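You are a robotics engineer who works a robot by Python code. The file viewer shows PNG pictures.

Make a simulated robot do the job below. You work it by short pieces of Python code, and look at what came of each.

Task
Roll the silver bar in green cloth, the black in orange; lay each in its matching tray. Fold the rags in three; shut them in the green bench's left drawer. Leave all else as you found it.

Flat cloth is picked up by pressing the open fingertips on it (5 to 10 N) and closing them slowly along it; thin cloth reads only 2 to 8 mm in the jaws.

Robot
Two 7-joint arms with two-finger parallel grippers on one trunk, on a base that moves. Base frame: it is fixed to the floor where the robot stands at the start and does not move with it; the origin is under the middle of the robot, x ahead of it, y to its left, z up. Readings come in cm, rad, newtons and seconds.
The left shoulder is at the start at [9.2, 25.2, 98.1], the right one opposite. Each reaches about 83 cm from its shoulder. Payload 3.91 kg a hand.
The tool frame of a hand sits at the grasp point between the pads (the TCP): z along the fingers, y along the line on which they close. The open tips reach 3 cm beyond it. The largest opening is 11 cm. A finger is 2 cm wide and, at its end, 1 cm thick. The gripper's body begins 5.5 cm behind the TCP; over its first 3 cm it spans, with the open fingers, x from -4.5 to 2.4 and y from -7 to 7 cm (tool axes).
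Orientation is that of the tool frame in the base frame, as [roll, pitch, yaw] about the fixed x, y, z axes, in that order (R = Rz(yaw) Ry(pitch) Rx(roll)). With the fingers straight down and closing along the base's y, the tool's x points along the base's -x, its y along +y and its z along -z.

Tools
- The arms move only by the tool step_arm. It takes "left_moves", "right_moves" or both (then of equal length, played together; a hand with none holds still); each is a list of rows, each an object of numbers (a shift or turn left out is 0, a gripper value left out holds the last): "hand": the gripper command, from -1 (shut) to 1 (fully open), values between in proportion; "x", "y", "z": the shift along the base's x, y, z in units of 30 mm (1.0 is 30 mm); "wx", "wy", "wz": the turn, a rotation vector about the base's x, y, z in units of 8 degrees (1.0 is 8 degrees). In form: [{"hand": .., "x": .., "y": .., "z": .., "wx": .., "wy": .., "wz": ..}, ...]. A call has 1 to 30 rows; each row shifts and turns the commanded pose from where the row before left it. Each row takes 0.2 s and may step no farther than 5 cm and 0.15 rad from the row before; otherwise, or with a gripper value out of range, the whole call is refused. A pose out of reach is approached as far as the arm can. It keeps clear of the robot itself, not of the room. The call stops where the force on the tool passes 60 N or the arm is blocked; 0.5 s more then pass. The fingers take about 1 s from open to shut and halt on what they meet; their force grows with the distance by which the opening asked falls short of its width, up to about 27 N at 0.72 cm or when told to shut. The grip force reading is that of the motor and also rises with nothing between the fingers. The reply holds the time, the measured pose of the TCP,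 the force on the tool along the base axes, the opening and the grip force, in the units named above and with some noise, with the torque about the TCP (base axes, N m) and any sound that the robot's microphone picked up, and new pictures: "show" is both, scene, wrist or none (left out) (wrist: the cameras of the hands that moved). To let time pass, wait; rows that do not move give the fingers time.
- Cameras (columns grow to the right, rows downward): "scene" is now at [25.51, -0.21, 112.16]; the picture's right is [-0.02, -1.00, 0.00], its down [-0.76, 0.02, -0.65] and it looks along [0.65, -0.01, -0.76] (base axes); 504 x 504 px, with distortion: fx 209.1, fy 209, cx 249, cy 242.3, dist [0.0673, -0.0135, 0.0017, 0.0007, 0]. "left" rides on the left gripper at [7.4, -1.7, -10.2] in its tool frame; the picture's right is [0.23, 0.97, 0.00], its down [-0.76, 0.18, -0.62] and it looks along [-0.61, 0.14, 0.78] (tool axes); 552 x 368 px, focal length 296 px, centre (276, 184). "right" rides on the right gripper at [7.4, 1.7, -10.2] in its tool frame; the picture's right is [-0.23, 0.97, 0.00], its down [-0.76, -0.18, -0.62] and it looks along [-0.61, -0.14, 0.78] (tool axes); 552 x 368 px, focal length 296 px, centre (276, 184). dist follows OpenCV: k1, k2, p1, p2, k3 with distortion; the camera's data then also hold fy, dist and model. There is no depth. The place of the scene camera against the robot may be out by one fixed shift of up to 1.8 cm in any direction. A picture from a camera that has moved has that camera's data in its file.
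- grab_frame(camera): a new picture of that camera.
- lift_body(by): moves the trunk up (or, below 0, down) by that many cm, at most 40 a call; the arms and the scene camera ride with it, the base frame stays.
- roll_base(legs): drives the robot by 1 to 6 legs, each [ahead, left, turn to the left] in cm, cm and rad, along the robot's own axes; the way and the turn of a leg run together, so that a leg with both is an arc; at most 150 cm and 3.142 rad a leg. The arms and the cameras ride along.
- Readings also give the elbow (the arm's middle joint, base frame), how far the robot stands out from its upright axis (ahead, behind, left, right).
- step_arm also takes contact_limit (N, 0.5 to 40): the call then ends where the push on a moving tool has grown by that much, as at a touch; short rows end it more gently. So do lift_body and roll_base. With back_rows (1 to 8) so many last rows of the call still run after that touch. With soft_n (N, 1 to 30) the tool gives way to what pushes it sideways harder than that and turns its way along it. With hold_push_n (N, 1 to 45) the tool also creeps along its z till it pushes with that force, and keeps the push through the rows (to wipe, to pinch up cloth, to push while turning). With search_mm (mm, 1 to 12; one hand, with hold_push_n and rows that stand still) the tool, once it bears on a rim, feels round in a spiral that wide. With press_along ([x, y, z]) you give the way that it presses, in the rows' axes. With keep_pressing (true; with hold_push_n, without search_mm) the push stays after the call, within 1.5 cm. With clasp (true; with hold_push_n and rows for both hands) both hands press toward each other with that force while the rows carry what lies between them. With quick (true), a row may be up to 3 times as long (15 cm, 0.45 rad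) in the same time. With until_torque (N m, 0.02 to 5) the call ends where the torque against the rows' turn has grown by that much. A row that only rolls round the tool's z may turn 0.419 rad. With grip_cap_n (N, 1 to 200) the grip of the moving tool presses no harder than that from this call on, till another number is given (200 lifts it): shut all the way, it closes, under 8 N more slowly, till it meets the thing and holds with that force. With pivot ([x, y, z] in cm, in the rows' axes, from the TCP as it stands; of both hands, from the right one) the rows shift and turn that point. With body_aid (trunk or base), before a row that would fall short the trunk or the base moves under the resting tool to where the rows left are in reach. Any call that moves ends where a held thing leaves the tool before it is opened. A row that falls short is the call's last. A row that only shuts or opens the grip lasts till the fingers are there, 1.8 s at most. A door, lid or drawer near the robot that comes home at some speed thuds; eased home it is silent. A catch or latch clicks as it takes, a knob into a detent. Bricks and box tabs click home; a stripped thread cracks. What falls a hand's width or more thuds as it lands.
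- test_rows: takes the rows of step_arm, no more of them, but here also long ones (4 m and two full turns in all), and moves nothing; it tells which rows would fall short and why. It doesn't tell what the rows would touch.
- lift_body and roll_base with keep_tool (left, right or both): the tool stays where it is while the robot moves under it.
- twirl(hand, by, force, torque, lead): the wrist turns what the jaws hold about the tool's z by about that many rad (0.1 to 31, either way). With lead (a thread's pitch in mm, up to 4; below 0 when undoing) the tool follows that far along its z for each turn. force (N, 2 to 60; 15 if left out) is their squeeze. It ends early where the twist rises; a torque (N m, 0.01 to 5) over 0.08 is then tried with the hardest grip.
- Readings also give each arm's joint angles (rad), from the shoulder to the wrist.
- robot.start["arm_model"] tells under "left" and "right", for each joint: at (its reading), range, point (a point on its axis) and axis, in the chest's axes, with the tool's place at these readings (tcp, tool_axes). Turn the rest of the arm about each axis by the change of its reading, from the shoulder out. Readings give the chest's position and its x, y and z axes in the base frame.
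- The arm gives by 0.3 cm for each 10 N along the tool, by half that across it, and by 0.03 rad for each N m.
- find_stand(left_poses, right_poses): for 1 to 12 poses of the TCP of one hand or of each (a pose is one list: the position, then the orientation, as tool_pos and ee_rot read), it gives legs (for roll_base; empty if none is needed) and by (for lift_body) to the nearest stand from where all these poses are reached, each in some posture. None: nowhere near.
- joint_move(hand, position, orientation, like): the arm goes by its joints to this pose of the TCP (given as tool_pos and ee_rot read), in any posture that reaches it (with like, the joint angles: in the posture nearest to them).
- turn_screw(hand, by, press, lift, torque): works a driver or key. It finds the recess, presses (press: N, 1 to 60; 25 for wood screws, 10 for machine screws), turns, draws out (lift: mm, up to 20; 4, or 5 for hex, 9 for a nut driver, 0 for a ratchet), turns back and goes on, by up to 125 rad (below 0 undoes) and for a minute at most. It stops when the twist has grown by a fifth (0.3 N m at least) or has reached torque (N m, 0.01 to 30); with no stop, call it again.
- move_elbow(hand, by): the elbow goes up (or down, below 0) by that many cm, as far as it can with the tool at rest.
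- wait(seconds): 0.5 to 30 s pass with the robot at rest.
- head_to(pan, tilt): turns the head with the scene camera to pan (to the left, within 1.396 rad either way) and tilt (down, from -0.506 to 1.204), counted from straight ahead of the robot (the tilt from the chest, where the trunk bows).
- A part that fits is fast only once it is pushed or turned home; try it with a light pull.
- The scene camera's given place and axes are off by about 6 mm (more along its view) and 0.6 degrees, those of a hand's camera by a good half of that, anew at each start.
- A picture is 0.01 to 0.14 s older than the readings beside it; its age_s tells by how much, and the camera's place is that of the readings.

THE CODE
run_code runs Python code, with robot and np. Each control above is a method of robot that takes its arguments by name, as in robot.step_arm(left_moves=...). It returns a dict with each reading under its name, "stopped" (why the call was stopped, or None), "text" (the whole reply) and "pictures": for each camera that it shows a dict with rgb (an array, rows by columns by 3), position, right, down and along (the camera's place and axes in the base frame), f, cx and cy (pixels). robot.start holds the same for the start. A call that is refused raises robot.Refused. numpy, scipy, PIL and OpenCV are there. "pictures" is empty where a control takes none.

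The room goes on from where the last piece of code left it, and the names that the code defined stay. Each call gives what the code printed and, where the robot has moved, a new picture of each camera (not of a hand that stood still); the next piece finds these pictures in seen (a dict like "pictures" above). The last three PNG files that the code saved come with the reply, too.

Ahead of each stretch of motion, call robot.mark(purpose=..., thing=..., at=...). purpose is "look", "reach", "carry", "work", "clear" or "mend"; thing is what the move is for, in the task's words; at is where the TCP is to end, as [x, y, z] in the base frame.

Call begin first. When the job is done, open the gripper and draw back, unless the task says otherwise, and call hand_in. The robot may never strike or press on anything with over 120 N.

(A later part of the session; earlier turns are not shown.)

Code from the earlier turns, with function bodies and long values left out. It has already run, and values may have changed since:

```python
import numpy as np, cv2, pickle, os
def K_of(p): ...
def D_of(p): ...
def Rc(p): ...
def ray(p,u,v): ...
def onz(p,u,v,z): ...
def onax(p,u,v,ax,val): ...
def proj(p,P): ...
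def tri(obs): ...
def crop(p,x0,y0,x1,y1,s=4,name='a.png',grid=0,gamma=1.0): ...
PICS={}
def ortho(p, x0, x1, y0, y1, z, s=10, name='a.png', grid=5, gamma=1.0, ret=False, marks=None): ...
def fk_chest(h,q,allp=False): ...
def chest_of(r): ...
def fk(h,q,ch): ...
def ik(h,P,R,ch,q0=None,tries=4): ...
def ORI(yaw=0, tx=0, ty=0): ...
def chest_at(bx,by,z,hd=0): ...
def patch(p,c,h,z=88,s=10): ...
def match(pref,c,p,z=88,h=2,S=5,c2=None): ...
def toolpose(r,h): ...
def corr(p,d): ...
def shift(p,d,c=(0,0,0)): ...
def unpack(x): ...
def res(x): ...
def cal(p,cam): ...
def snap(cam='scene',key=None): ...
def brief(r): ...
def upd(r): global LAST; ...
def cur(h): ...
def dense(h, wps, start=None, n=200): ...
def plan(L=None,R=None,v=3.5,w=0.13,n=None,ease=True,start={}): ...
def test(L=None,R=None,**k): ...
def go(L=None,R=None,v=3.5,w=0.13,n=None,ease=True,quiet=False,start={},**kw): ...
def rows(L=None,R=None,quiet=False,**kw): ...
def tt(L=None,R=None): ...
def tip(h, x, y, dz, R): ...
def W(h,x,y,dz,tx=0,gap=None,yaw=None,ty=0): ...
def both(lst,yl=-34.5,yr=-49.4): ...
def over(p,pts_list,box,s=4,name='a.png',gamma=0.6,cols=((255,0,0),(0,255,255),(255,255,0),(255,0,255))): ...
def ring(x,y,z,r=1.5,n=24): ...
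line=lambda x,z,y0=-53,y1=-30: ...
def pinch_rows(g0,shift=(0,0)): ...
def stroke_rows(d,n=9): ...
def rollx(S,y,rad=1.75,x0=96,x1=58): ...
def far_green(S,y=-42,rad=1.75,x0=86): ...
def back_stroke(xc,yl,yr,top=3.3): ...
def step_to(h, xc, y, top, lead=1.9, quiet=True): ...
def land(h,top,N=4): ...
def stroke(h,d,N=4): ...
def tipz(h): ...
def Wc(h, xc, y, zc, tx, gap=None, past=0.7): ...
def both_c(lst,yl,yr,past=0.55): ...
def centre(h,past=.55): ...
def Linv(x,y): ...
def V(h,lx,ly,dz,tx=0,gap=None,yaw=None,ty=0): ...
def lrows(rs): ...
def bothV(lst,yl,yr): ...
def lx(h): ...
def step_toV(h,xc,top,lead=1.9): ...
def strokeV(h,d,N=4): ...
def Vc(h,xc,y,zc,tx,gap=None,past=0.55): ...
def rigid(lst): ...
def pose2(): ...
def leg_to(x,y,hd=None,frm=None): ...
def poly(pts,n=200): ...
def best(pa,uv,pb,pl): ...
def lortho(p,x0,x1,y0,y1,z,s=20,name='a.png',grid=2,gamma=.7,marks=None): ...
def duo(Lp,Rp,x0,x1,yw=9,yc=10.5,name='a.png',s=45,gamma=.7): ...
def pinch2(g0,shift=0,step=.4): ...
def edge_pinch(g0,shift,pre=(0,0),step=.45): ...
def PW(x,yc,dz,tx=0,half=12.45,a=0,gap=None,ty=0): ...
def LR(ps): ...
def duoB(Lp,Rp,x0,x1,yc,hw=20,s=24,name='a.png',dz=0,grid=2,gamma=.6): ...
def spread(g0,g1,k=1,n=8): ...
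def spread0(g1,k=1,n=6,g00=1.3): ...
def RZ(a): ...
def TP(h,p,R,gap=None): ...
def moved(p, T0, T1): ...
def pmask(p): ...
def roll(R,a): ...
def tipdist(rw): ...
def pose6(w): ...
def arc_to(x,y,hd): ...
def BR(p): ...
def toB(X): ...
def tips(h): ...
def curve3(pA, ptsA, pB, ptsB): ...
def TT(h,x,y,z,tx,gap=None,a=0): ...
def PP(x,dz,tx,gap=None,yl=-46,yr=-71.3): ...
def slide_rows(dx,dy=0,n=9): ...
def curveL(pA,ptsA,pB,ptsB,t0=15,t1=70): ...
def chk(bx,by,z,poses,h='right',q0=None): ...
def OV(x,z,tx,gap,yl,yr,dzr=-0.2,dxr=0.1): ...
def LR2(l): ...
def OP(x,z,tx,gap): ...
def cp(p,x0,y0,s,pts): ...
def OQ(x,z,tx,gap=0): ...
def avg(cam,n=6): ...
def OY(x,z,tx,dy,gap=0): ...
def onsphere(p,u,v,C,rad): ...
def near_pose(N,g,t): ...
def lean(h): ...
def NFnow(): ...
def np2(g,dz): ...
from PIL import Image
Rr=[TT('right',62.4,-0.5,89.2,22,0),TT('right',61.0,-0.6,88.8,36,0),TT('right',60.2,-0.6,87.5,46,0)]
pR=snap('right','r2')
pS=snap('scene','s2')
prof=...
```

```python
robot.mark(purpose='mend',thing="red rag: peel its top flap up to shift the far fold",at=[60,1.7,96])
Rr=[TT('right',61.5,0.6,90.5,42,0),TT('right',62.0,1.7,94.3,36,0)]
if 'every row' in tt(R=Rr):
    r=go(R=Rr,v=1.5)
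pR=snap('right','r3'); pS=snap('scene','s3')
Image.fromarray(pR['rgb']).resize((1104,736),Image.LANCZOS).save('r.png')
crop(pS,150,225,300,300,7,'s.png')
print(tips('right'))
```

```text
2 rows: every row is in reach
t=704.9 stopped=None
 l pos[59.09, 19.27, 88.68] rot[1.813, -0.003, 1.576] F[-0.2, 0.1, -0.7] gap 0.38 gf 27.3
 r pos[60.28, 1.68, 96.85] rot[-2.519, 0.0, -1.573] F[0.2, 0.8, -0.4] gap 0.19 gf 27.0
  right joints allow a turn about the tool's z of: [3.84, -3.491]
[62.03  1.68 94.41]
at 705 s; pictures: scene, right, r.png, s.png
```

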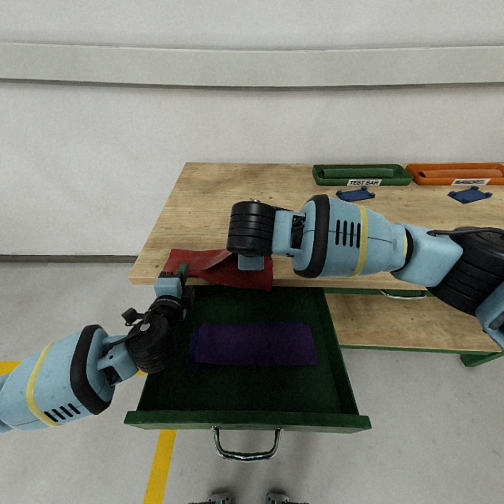

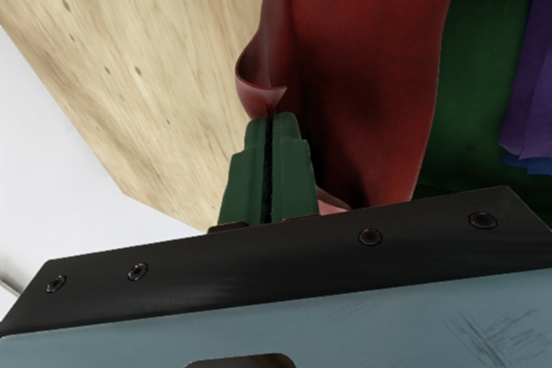

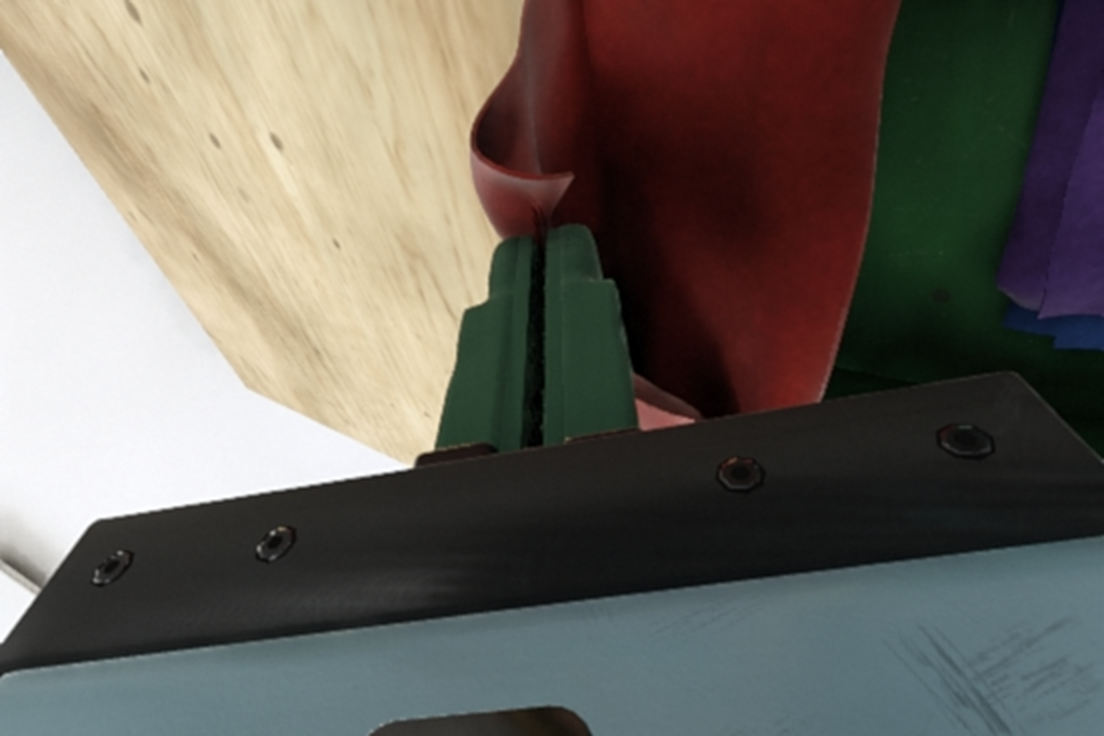

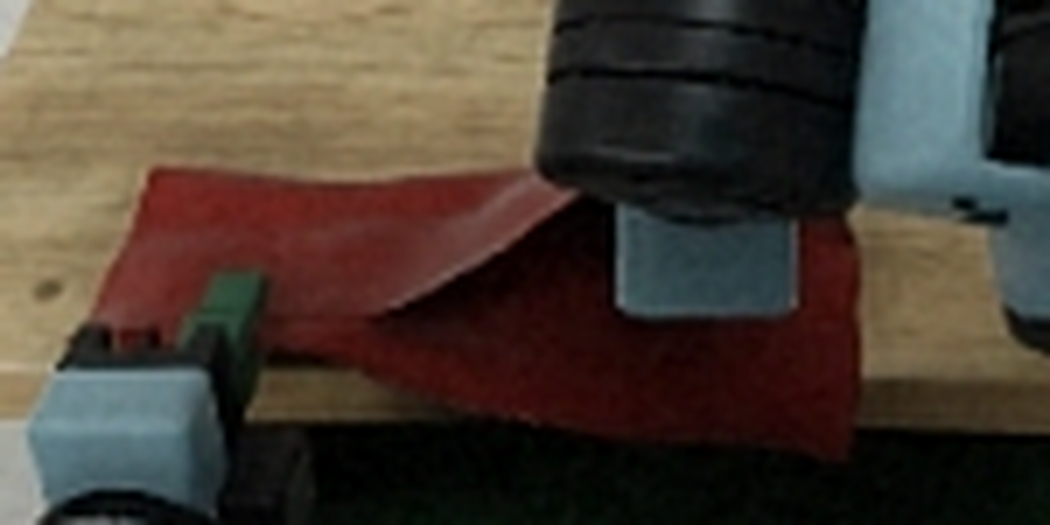

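```python
a=ortho(PICS['s2'],50,74,-10,30,86.2,s=22,name=None,grid=2,ret=True); b=ortho(pS,50,74,-10,30,86.2,s=22,name=None,grid=2,ret=True)
Image.fromarray(np.vstack([a,b])).save('o.png')
ortho(pR,50,74,-10,30,86.2,s=22,name='o2.png',grid=2,gamma=.7)
```

```text
at 705 s; pictures: o.png, o2.png
```

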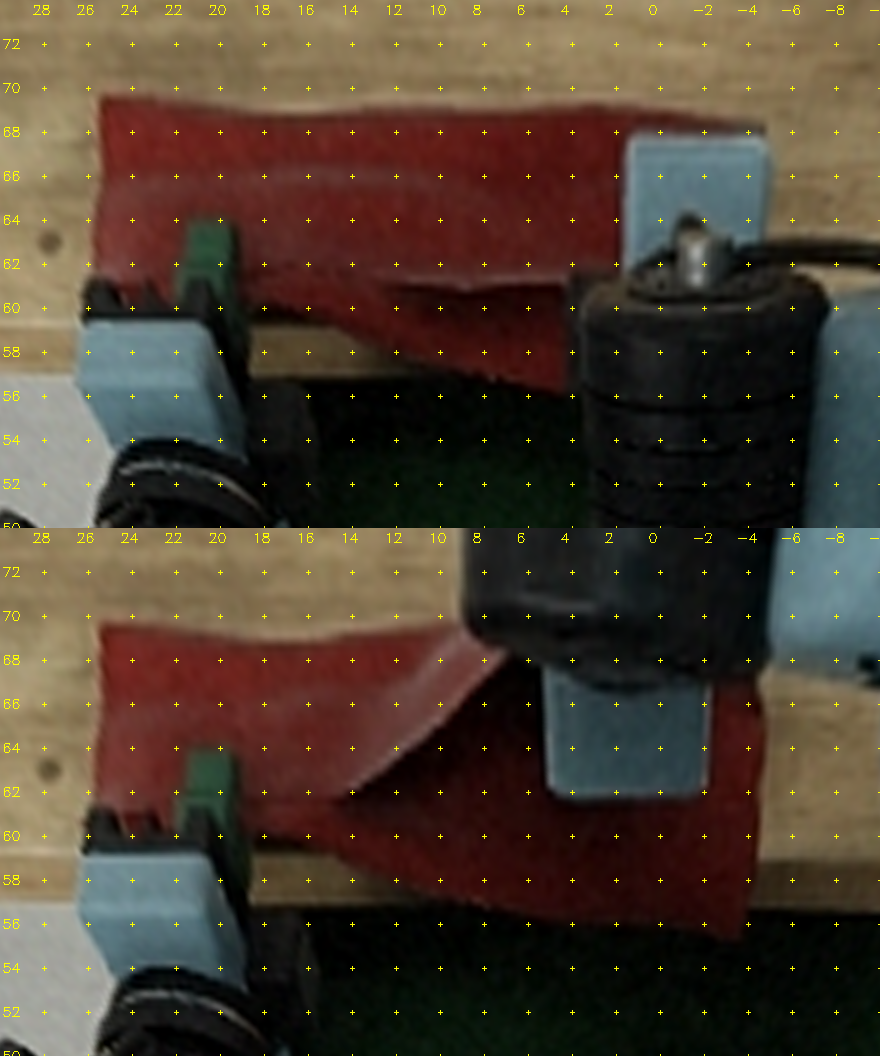

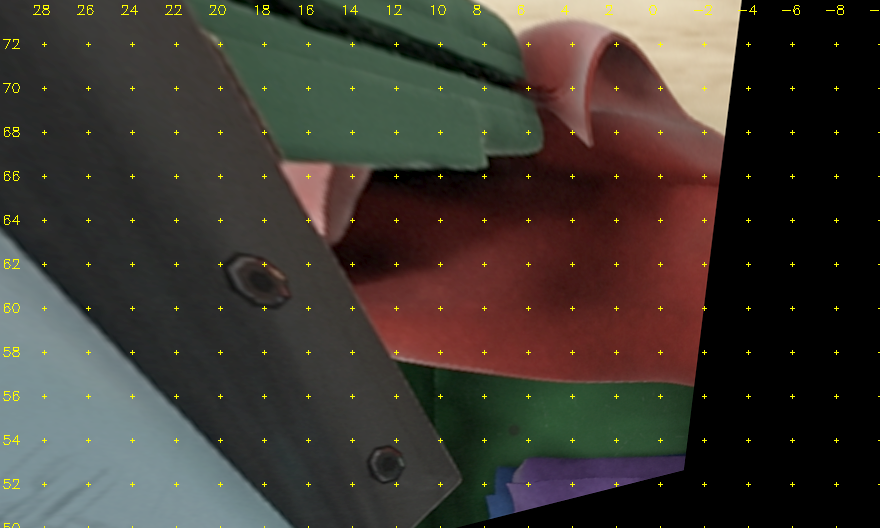

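```python
robot.mark(purpose='mend',thing="red rag: lay its top flap down to the near fold",at=[55.5,1.2,91])
Rr=[TT('right',60.6,1.6,93.2,42,0),TT('right',59.3,1.5,91.8,48,0),TT('right',58.0,1.3,89.6,55,0)]
if 'every row' in tt(R=Rr):
    r=go(R=Rr,v=1.2)
pR=snap('right','r4'); pS=snap('scene','s4')
Image.fromarray(pR['rgb']).resize((1104,736),Image.LANCZOS).save('r.png')
ortho(pS,50,74,-10,30,86.2,s=22,name='o.png',grid=2)
print(tips('right'))
```

```text
3 rows: every row is in reach
t=706.9 stopped=None
 l pos[59.1, 19.27, 88.68] rot[1.815, -0.003, 1.576] F[-0.1, -0.1, -0.3] gap 0.38 gf 27.3
 r pos[55.46, 1.35, 91.21] rot[-2.178, 0.002, -1.567] F[0.5, 0.5, -0.3] gap 0.19 gf 27.1
  right joints allow a turn about the tool's z of: [3.84, -2.967]
[57.92  1.36 89.5 ]
at 707 s; pictures: scene, right, r.png, o.png
```

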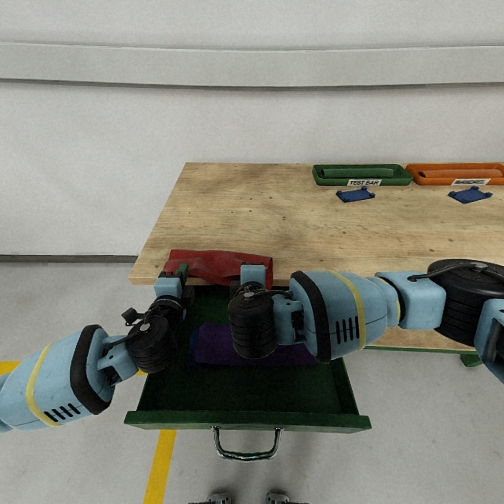

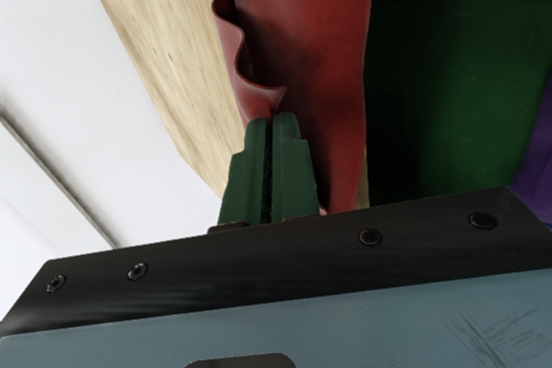

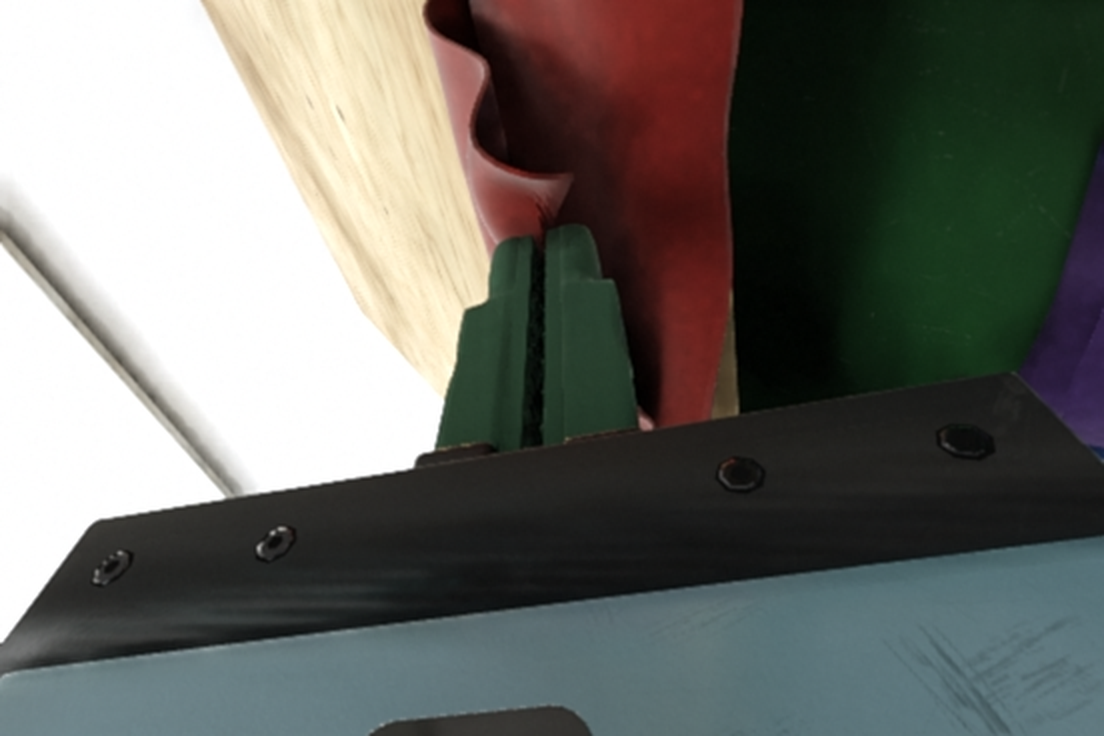

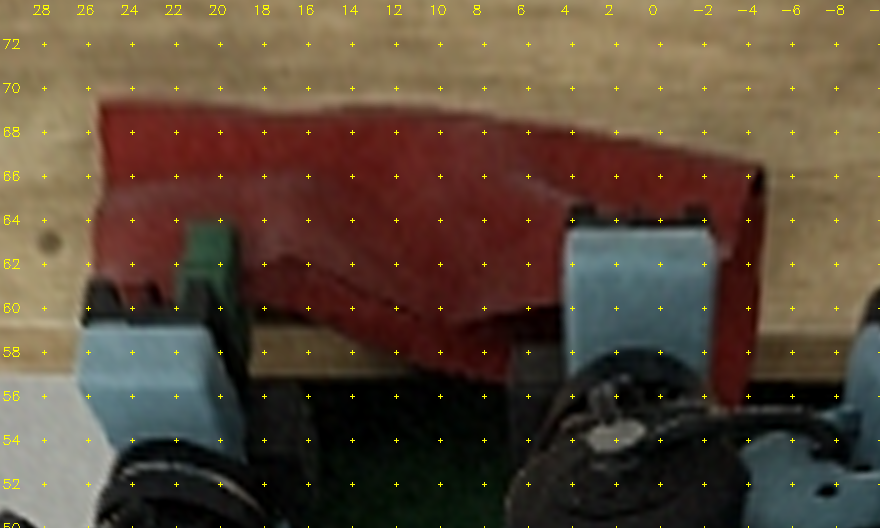

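```python
robot.mark(purpose='mend',thing="red rag: lay its top flap down to the near fold",at=[54.2,0.8,88.6])
Rr=[TT('right',56.9,0.8,87.6,66,0)]
if 'every row' in tt(R=Rr):
    r=go(R=Rr,v=1.0)
pR=snap('right','r5'); pS=snap('scene','s5'); pL=snap('left','l5')
Image.fromarray(pR['rgb']).resize((1104,736),Image.LANCZOS).save('r.png')
Image.fromarray(pL['rgb']).resize((1104,736),Image.LANCZOS).save('l.png')
ortho(pS,50,74,-10,30,86.2,s=22,name='o.png',grid=2)
print(tips('right'))
```

```text
2 rows: every row is in reach
t=708.2 stopped=None
 l pos[59.09, 19.26, 88.67] rot[1.815, -0.003, 1.576] F[-0.1, 0.0, -0.5] gap 0.38 gf 27.1
 r pos[54.27, 0.74, 88.82] rot[-1.993, 0.005, -1.574] F[0.6, 0.7, -0.3] gap 0.19 gf 27.0
  right joints allow a turn about the tool's z of: [3.84, -2.793]
[57.01  0.74 87.59]
at 708 s; pictures: scene, right, r.png, l.png, o.png
```

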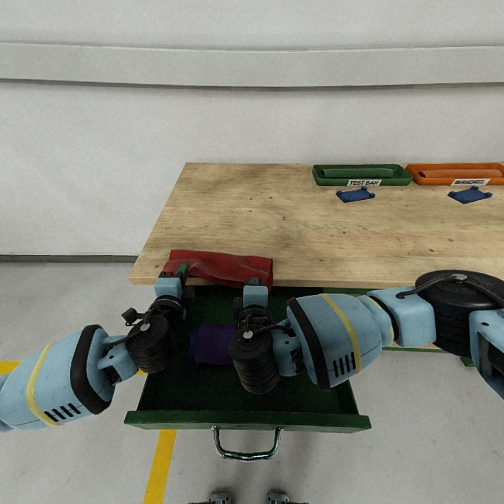

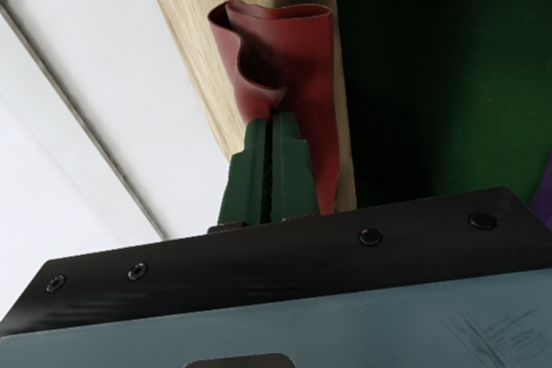

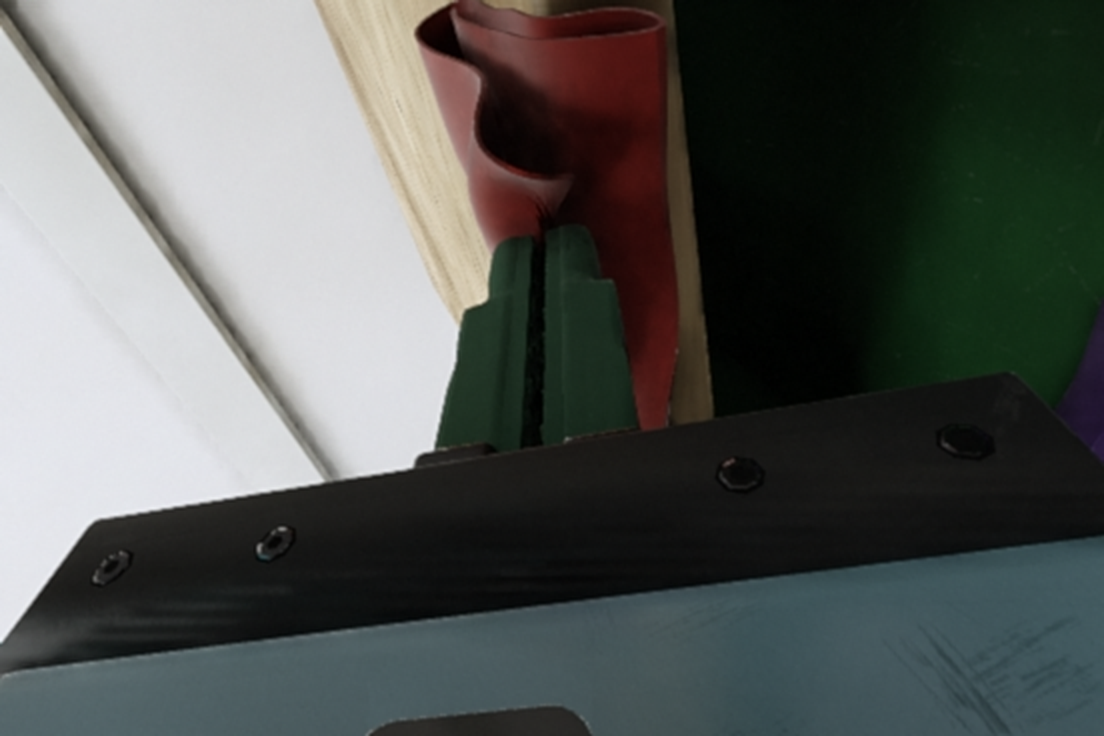

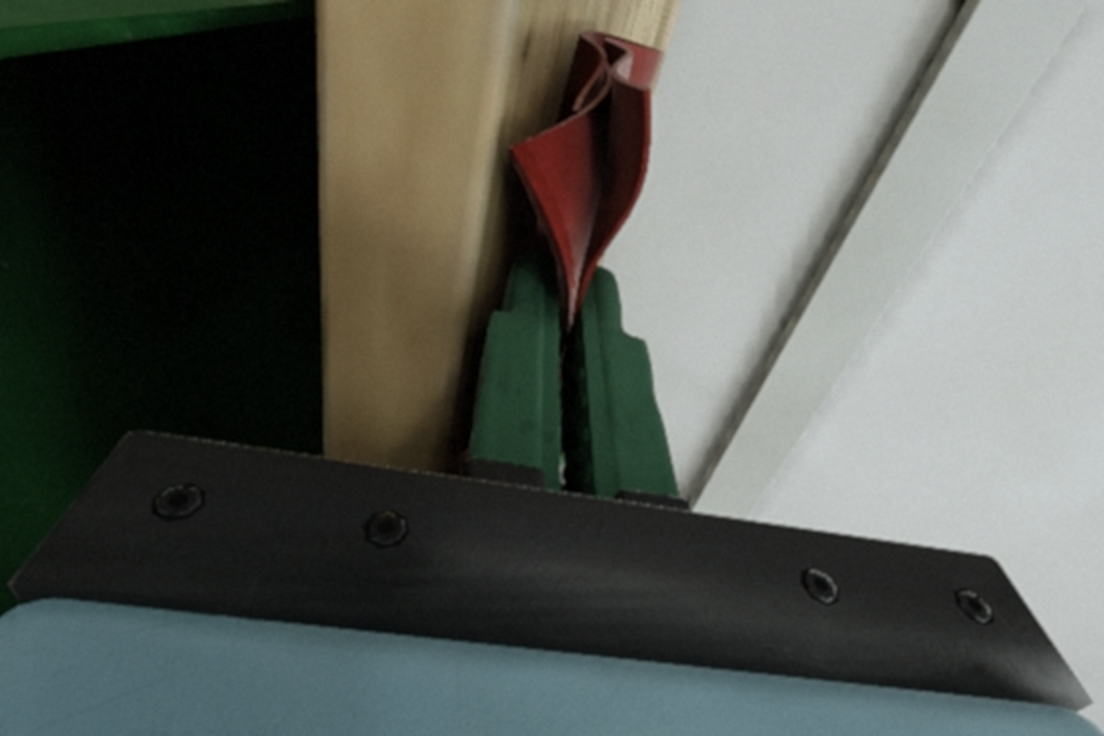

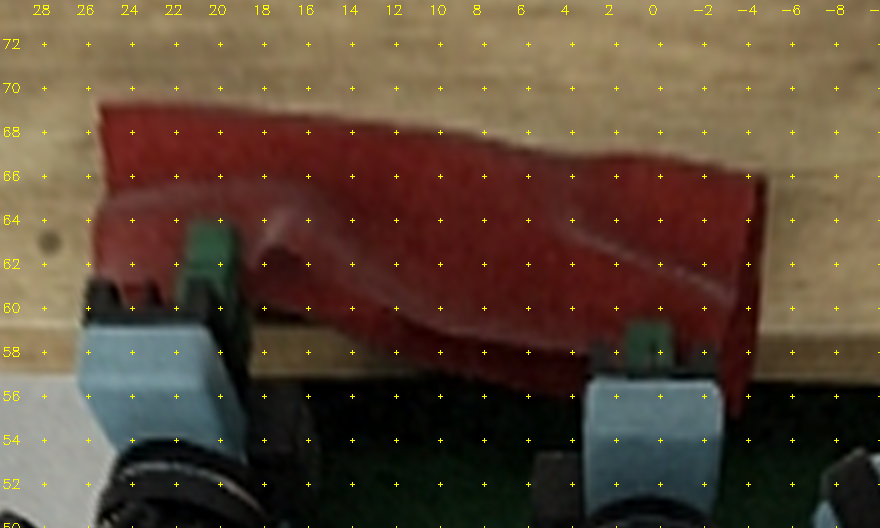

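```python
robot.mark(purpose='reach',thing="red rag (right end, all three layers)",at=[52,0.0,86.9])
Rr=[TT('right',57.0,0.7,88.2,66,1.8),TT('right',55.8,0.4,88.2,68,2.6),TT('right',54.5,0.1,87.8,70,3.4),TT('right',54.5,-0.1,86.4,72,4.2),TT('right',55.0,-0.1,85.9,72,4.4)]
if 'every row' in tt(R=Rr):
    r=go(R=Rr,v=1.2)
pR=snap('right','r6'); pS=snap('scene','s6')
Image.fromarray(pR['rgb']).resize((1104,736),Image.LANCZOS).save('r.png')
ortho(pS,50,74,-10,30,86.2,s=22,name='o.png',grid=2)
print(tips('right'))
```

```text
2 rows: every row is in reach
t=709.9 stopped=None
 l pos[59.1, 19.27, 88.68] rot[1.815, -0.003, 1.576] F[0.0, 0.1, -0.2] gap 0.38 gf 27.4
 r pos[52.12, -0.05, 86.82] rot[-1.88, 0.0, -1.572] F[0.1, 0.6, -0.6] gap 4.27 gf 0.0
  right joints allow a turn about the tool's z of: [3.665, -4.014]
[54.98 -0.05 85.91]
at 710 s; pictures: scene, right, r.png, o.png
```

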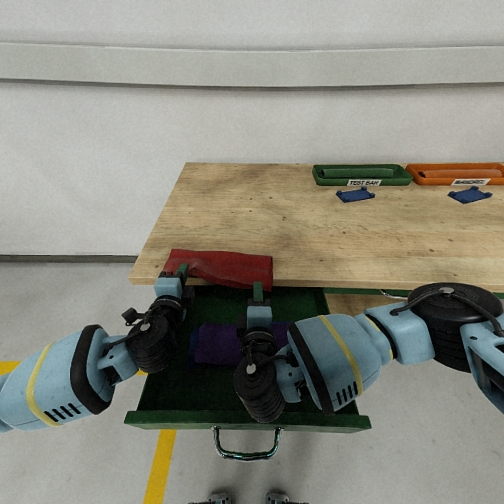

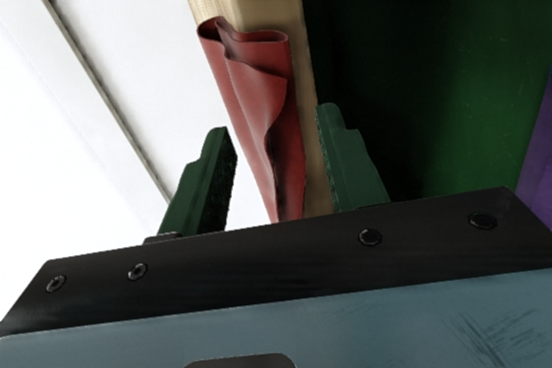

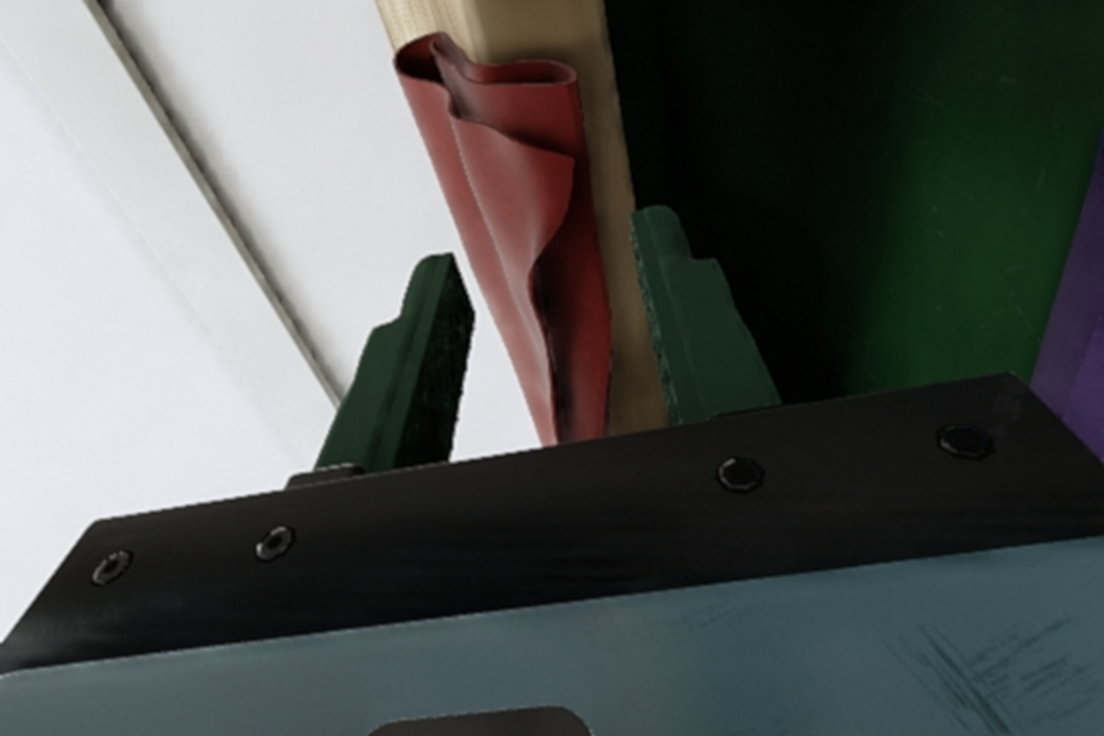

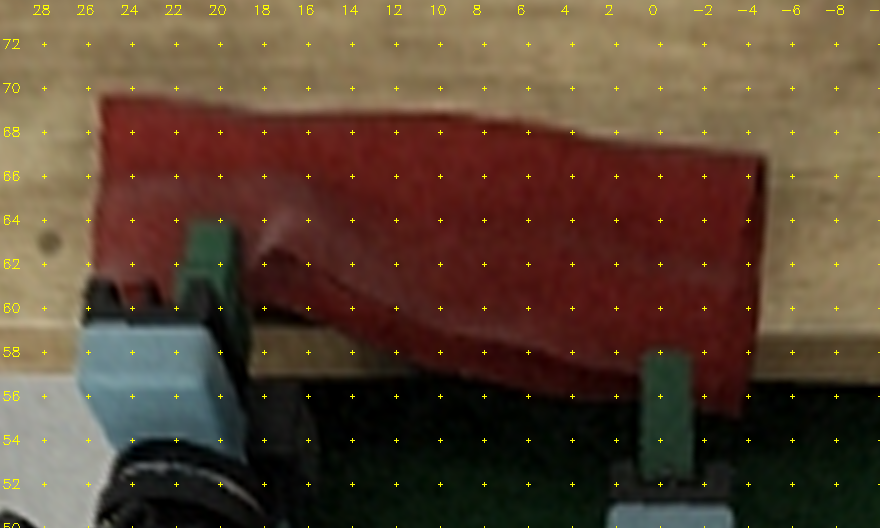

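```python
robot.mark(purpose='reach',thing="red rag (right end, all three layers)",at=[55.4,0.0,87.5])
Rr=[TT('right',57.4,-0.1,85.75,73,4.4),TT('right',58.3,-0.1,85.8,73,4.2),TT('right',58.35,-0.1,86.05,73,3.4),TT('right',58.3,-0.1,86.3,73,2.5),TT('right',58.25,-0.1,86.55,73,1.6)]
r=go(R=Rr,v=1.0,contact_limit=8)
if not r['stopped']:
    r=rows(R=[dict(gap=0),{},{}])
pR=snap('right','r7'); pS=snap('scene','s7')
Image.fromarray(pR['rgb']).resize((1104,736),Image.LANCZOS).save('r.png')
ortho(pS,50,74,-10,30,86.2,s=22,name='o.png',grid=2)
print(tips('right'))
```

```text
t=712.3 stopped=None
 l pos[59.09, 19.27, 88.68] rot[1.813, -0.003, 1.576] F[0.1, 0.1, -0.7] gap 0.38 gf 26.9
 r pos[55.41, -0.1, 87.45] rot[-1.871, 0.0, -1.572] F[0.2, 0.8, -0.6] gap 1.54 gf 0.1
  right joints allow a turn about the tool's z of: [3.665, -4.014]
t=713.3 stopped=None
 l pos[59.09, 19.27, 88.68] rot[1.813, -0.003, 1.576] F[0.0, -0.1, -0.4] gap 0.38 gf 26.9
 r pos[55.41, -0.1, 87.45] rot[-1.871, 0.0, -1.572] F[0.3, 0.8, -0.6] gap 0.19 gf 27.0
  right joints allow a turn about the tool's z of: [3.665, -4.014]
[58.28 -0.1  86.56]
at 713 s; pictures: scene, right, r.png, o.png
```

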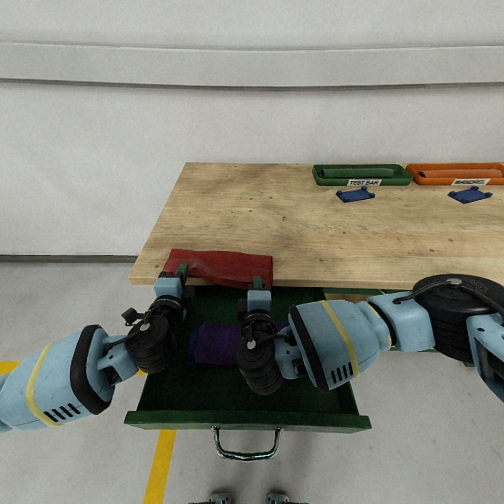

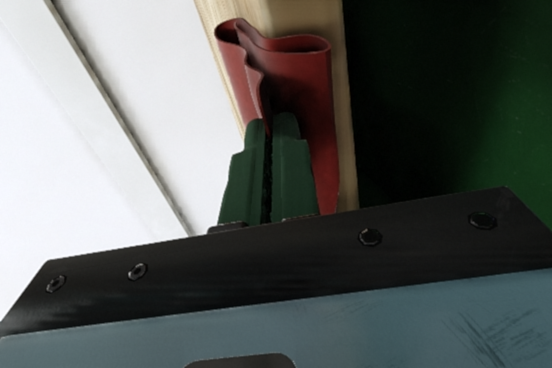

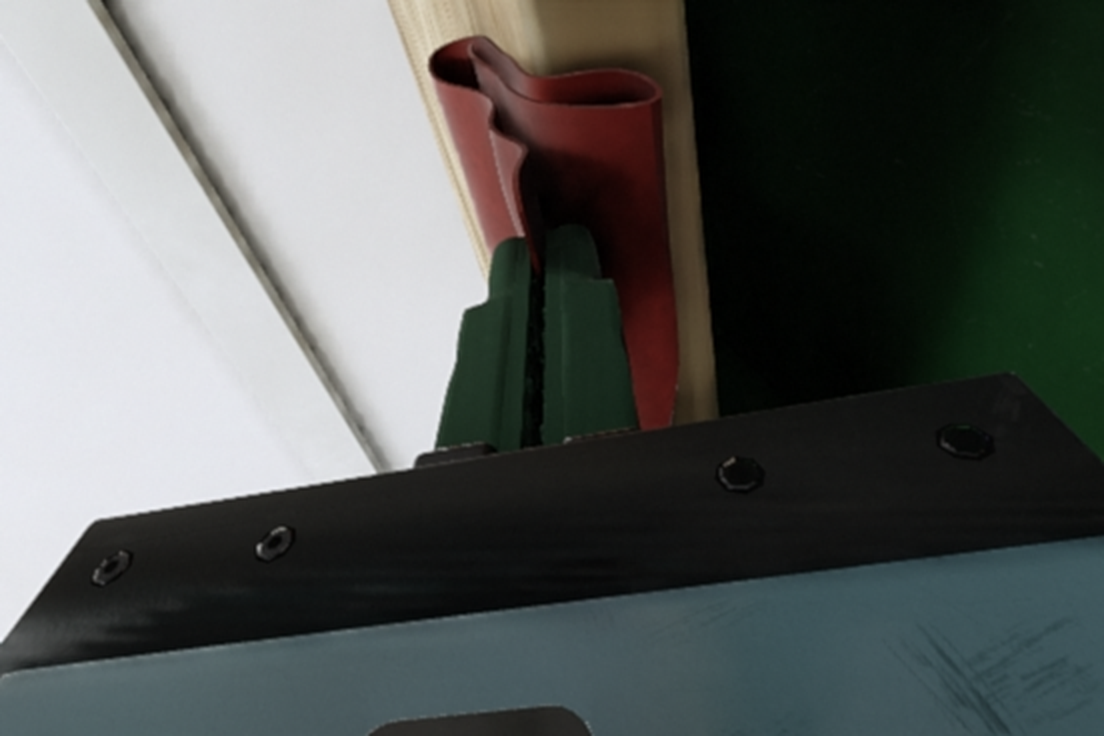

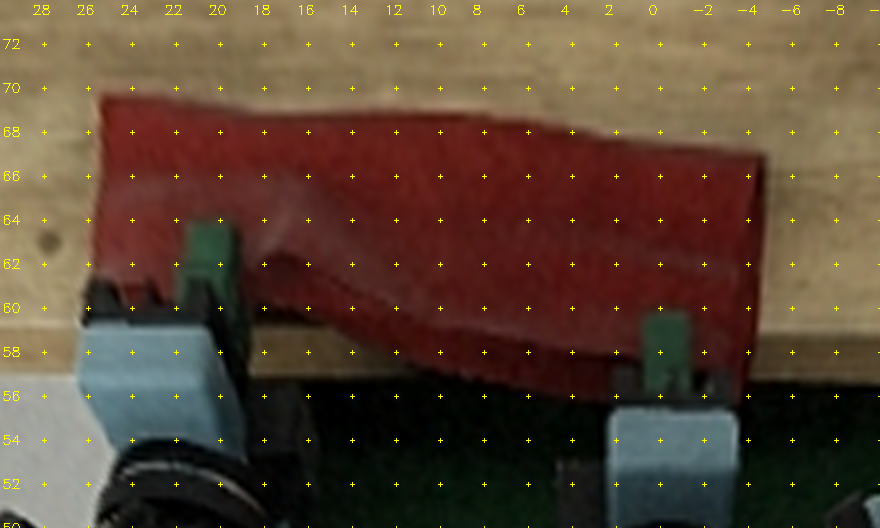

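```python
print(tri([(PICS['r6'],578/2,76/2),(PICS['r7'],662/2,97/2)]))
print(tri([(PICS['r5'],665/2,22/2),(PICS['r7'],662/2,97/2)]))
print('far',tri([(PICS['r6'],394/2,62/2),(PICS['r7'],429/2,62/2)]))
for key,pts in (('r7',[(662,97),(640,72),(600,70),(545,77),(520,68),(500,47),(482,36),(450,42),(429,62)]),('r6',[(578,76),(560,62),(520,61),(480,64),(460,52),(440,33),(410,42),(394,62)])):
  for Y in (-3.7,-4.0,-4.3):
    print(key,Y,[tuple(np.round(onax(PICS[key],u/2,v/2,1,Y)[[0,2]],1).tolist()) for u,v in pts])
ortho(pS,52,62,-8,22,86.2,s=36,name='o.png',grid=2,gamma=.7)
crop(pR,180,0,400,230,4,'r.png',gamma=.7)
```

```text
(array([56.82, -3.61, 83.85]), [array([-0.2,  0.7]), array([ 0.2, -0.7])])
(array([56.33, -3.74, 84.08]), [array([0.2, 0.3]), array([-0.2, -0.2])])
far (array([63.09, -4.41, 87.64]), [array([-0.2, -2.2]), array([0.1, 2.6])])
r7 -3.7 [(56.4, 84.0), (58.7, 83.5), (60.0, 84.0), (61.1, 85.1), (63.1, 85.2), (67.2, 84.8), (70.8, 84.8), (71.8, 85.9), (68.8, 87.2)]
r7 -4.0 [(55.4, 84.5), (57.5, 84.0), (58.7, 84.4), (59.7, 85.4), (61.5, 85.6), (65.3, 85.2), (68.5, 85.1), (69.5, 86.1), (66.7, 87.3)]
r7 -4.3 [(54.5, 84.9), (56.3, 84.5), (57.4, 84.9), (58.3, 85.8), (59.9, 85.9), (63.4, 85.6), (66.3, 85.5), (67.2, 86.4), (64.7, 87.5)]
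r6 -3.7 [(56.5, 83.9), (58.6, 83.7), (60.4, 84.4), (61.8, 85.3), (65.1, 85.3), (71.5, 85.1), (71.7, 86.4), (67.6, 87.5)]
r6 -4.0 [(55.2, 84.3), (57.1, 84.1), (58.7, 84.7), (60.1, 85.6), (63.0, 85.6), (68.8, 85.4), (69.0, 86.6), (65.3, 87.6)]
r6 -4.3 [(53.9, 84.7), (55.6, 84.5), (57.1, 85.1), (58.3, 85.8), (61.0, 85.9), (66.2, 85.7), (66.4, 86.8), (63.0, 87.7)]
at 713 s; pictures: o.png, r.png
```

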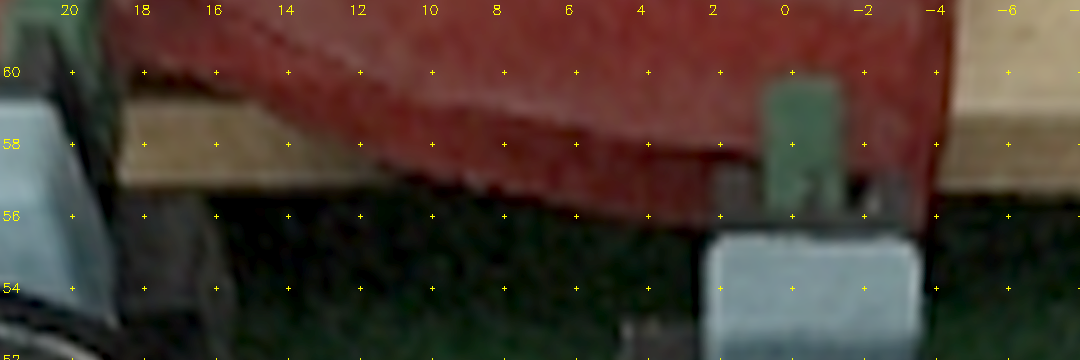

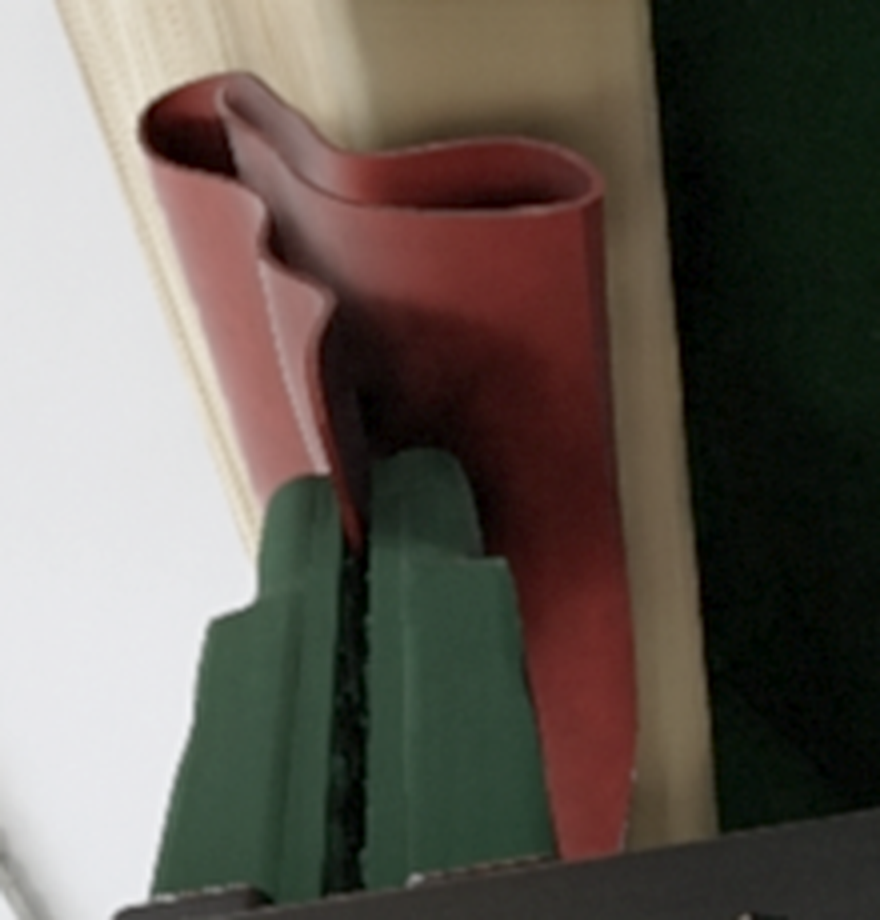

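```python
robot.mark(purpose='mend',thing="red rag (right end): get the lower finger under the drooping fold",at=[55.8,4.5,86.4])
Rr=[TT('right',58.0,-0.1,87.25,73,1.7),TT('right',56.4,0.4,87.4,74,2.2),TT('right',54.9,1.6,87.0,76,3.4),TT('right',54.6,3.2,85.9,78,5.8),TT('right',55.8,4.2,85.7,78,6.2),TT('right',58.6,4.6,85.75,78,6.2)]
if 'every row' in tt(R=Rr):
    r=go(R=Rr,v=1.3)
pR=snap('right','r8'); pS=snap('scene','s8')
Image.fromarray(pR['rgb']).resize((1104,736),Image.LANCZOS).save('r.png')
ortho(pS,50,74,-10,30,86.2,s=22,name='o.png',grid=2)
print(tips('right'))
```

```text
3 rows: every row is in reach
t=715.8 stopped=None
 l pos[59.09, 19.27, 88.69] rot[1.813, -0.003, 1.576] F[-0.4, -0.3, -0.7] gap 0.38 gf 27.4
 r pos[55.64, 4.59, 86.36] rot[-1.78, -0.007, -1.571] F[0.2, 0.7, -0.5] gap 6.16 gf 0.0
  right joints allow a turn about the tool's z of: [3.316, -2.443]
[58.57  4.59 85.74]
at 716 s; pictures: scene, right, r.png, o.png
```

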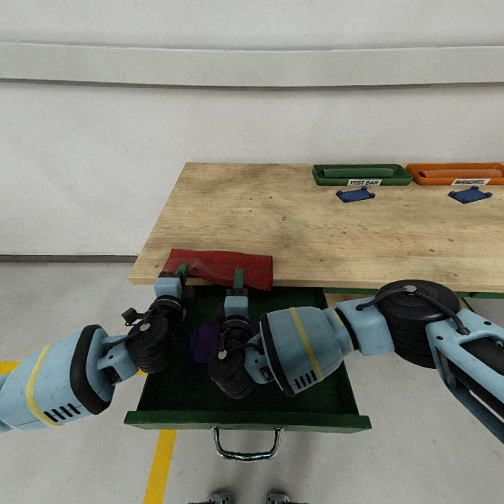

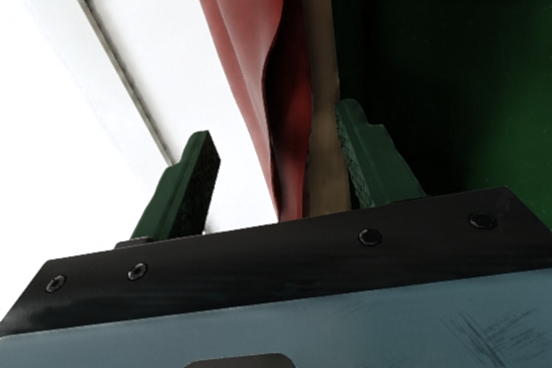

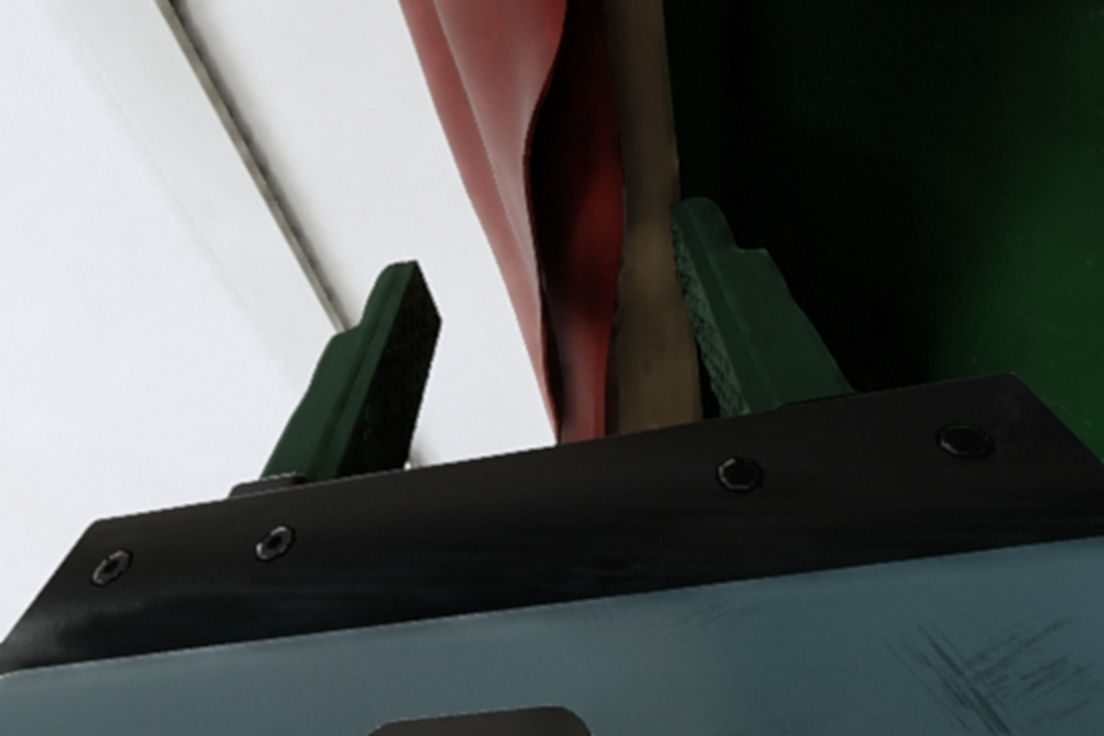

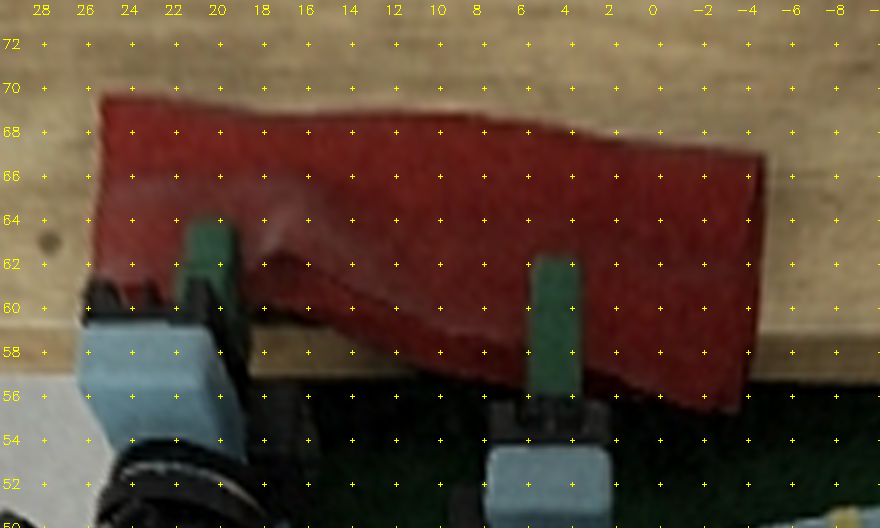

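```python
robot.mark(purpose='reach',thing="red rag (right end, all three layers)",at=[55.4,0.2,87.2])
Rr=[TT('right',58.6,4.0,86.15,78,4.6),TT('right',58.5,2.6,86.4,78,3.3),TT('right',58.4,1.2,86.6,78,2.3),TT('right',58.35,0.2,86.7,78,1.7)]
r=go(R=Rr,v=0.8,contact_limit=8)
pR=snap('right','r9'); pS=snap('scene','s9')
Image.fromarray(pR['rgb']).resize((1104,736),Image.LANCZOS).save('r.png')
ortho(pS,50,74,-10,30,86.2,s=22,name='o.png',grid=2)
print(tips('right'))
```

```text
t=718.1 stopped=None
 l pos[59.11, 19.28, 88.71] rot[1.813, -0.003, 1.576] F[-0.3, -0.3, -0.4] gap 0.38 gf 27.3
 r pos[55.52, 0.17, 87.33] rot[-1.782, 0.002, -1.569] F[0.1, 0.8, -0.6] gap 1.86 gf 0.0
  right joints allow a turn about the tool's z of: [3.491, -4.014]
[58.45  0.18 86.7 ]
at 718 s; pictures: scene, right, r.png, o.png
```

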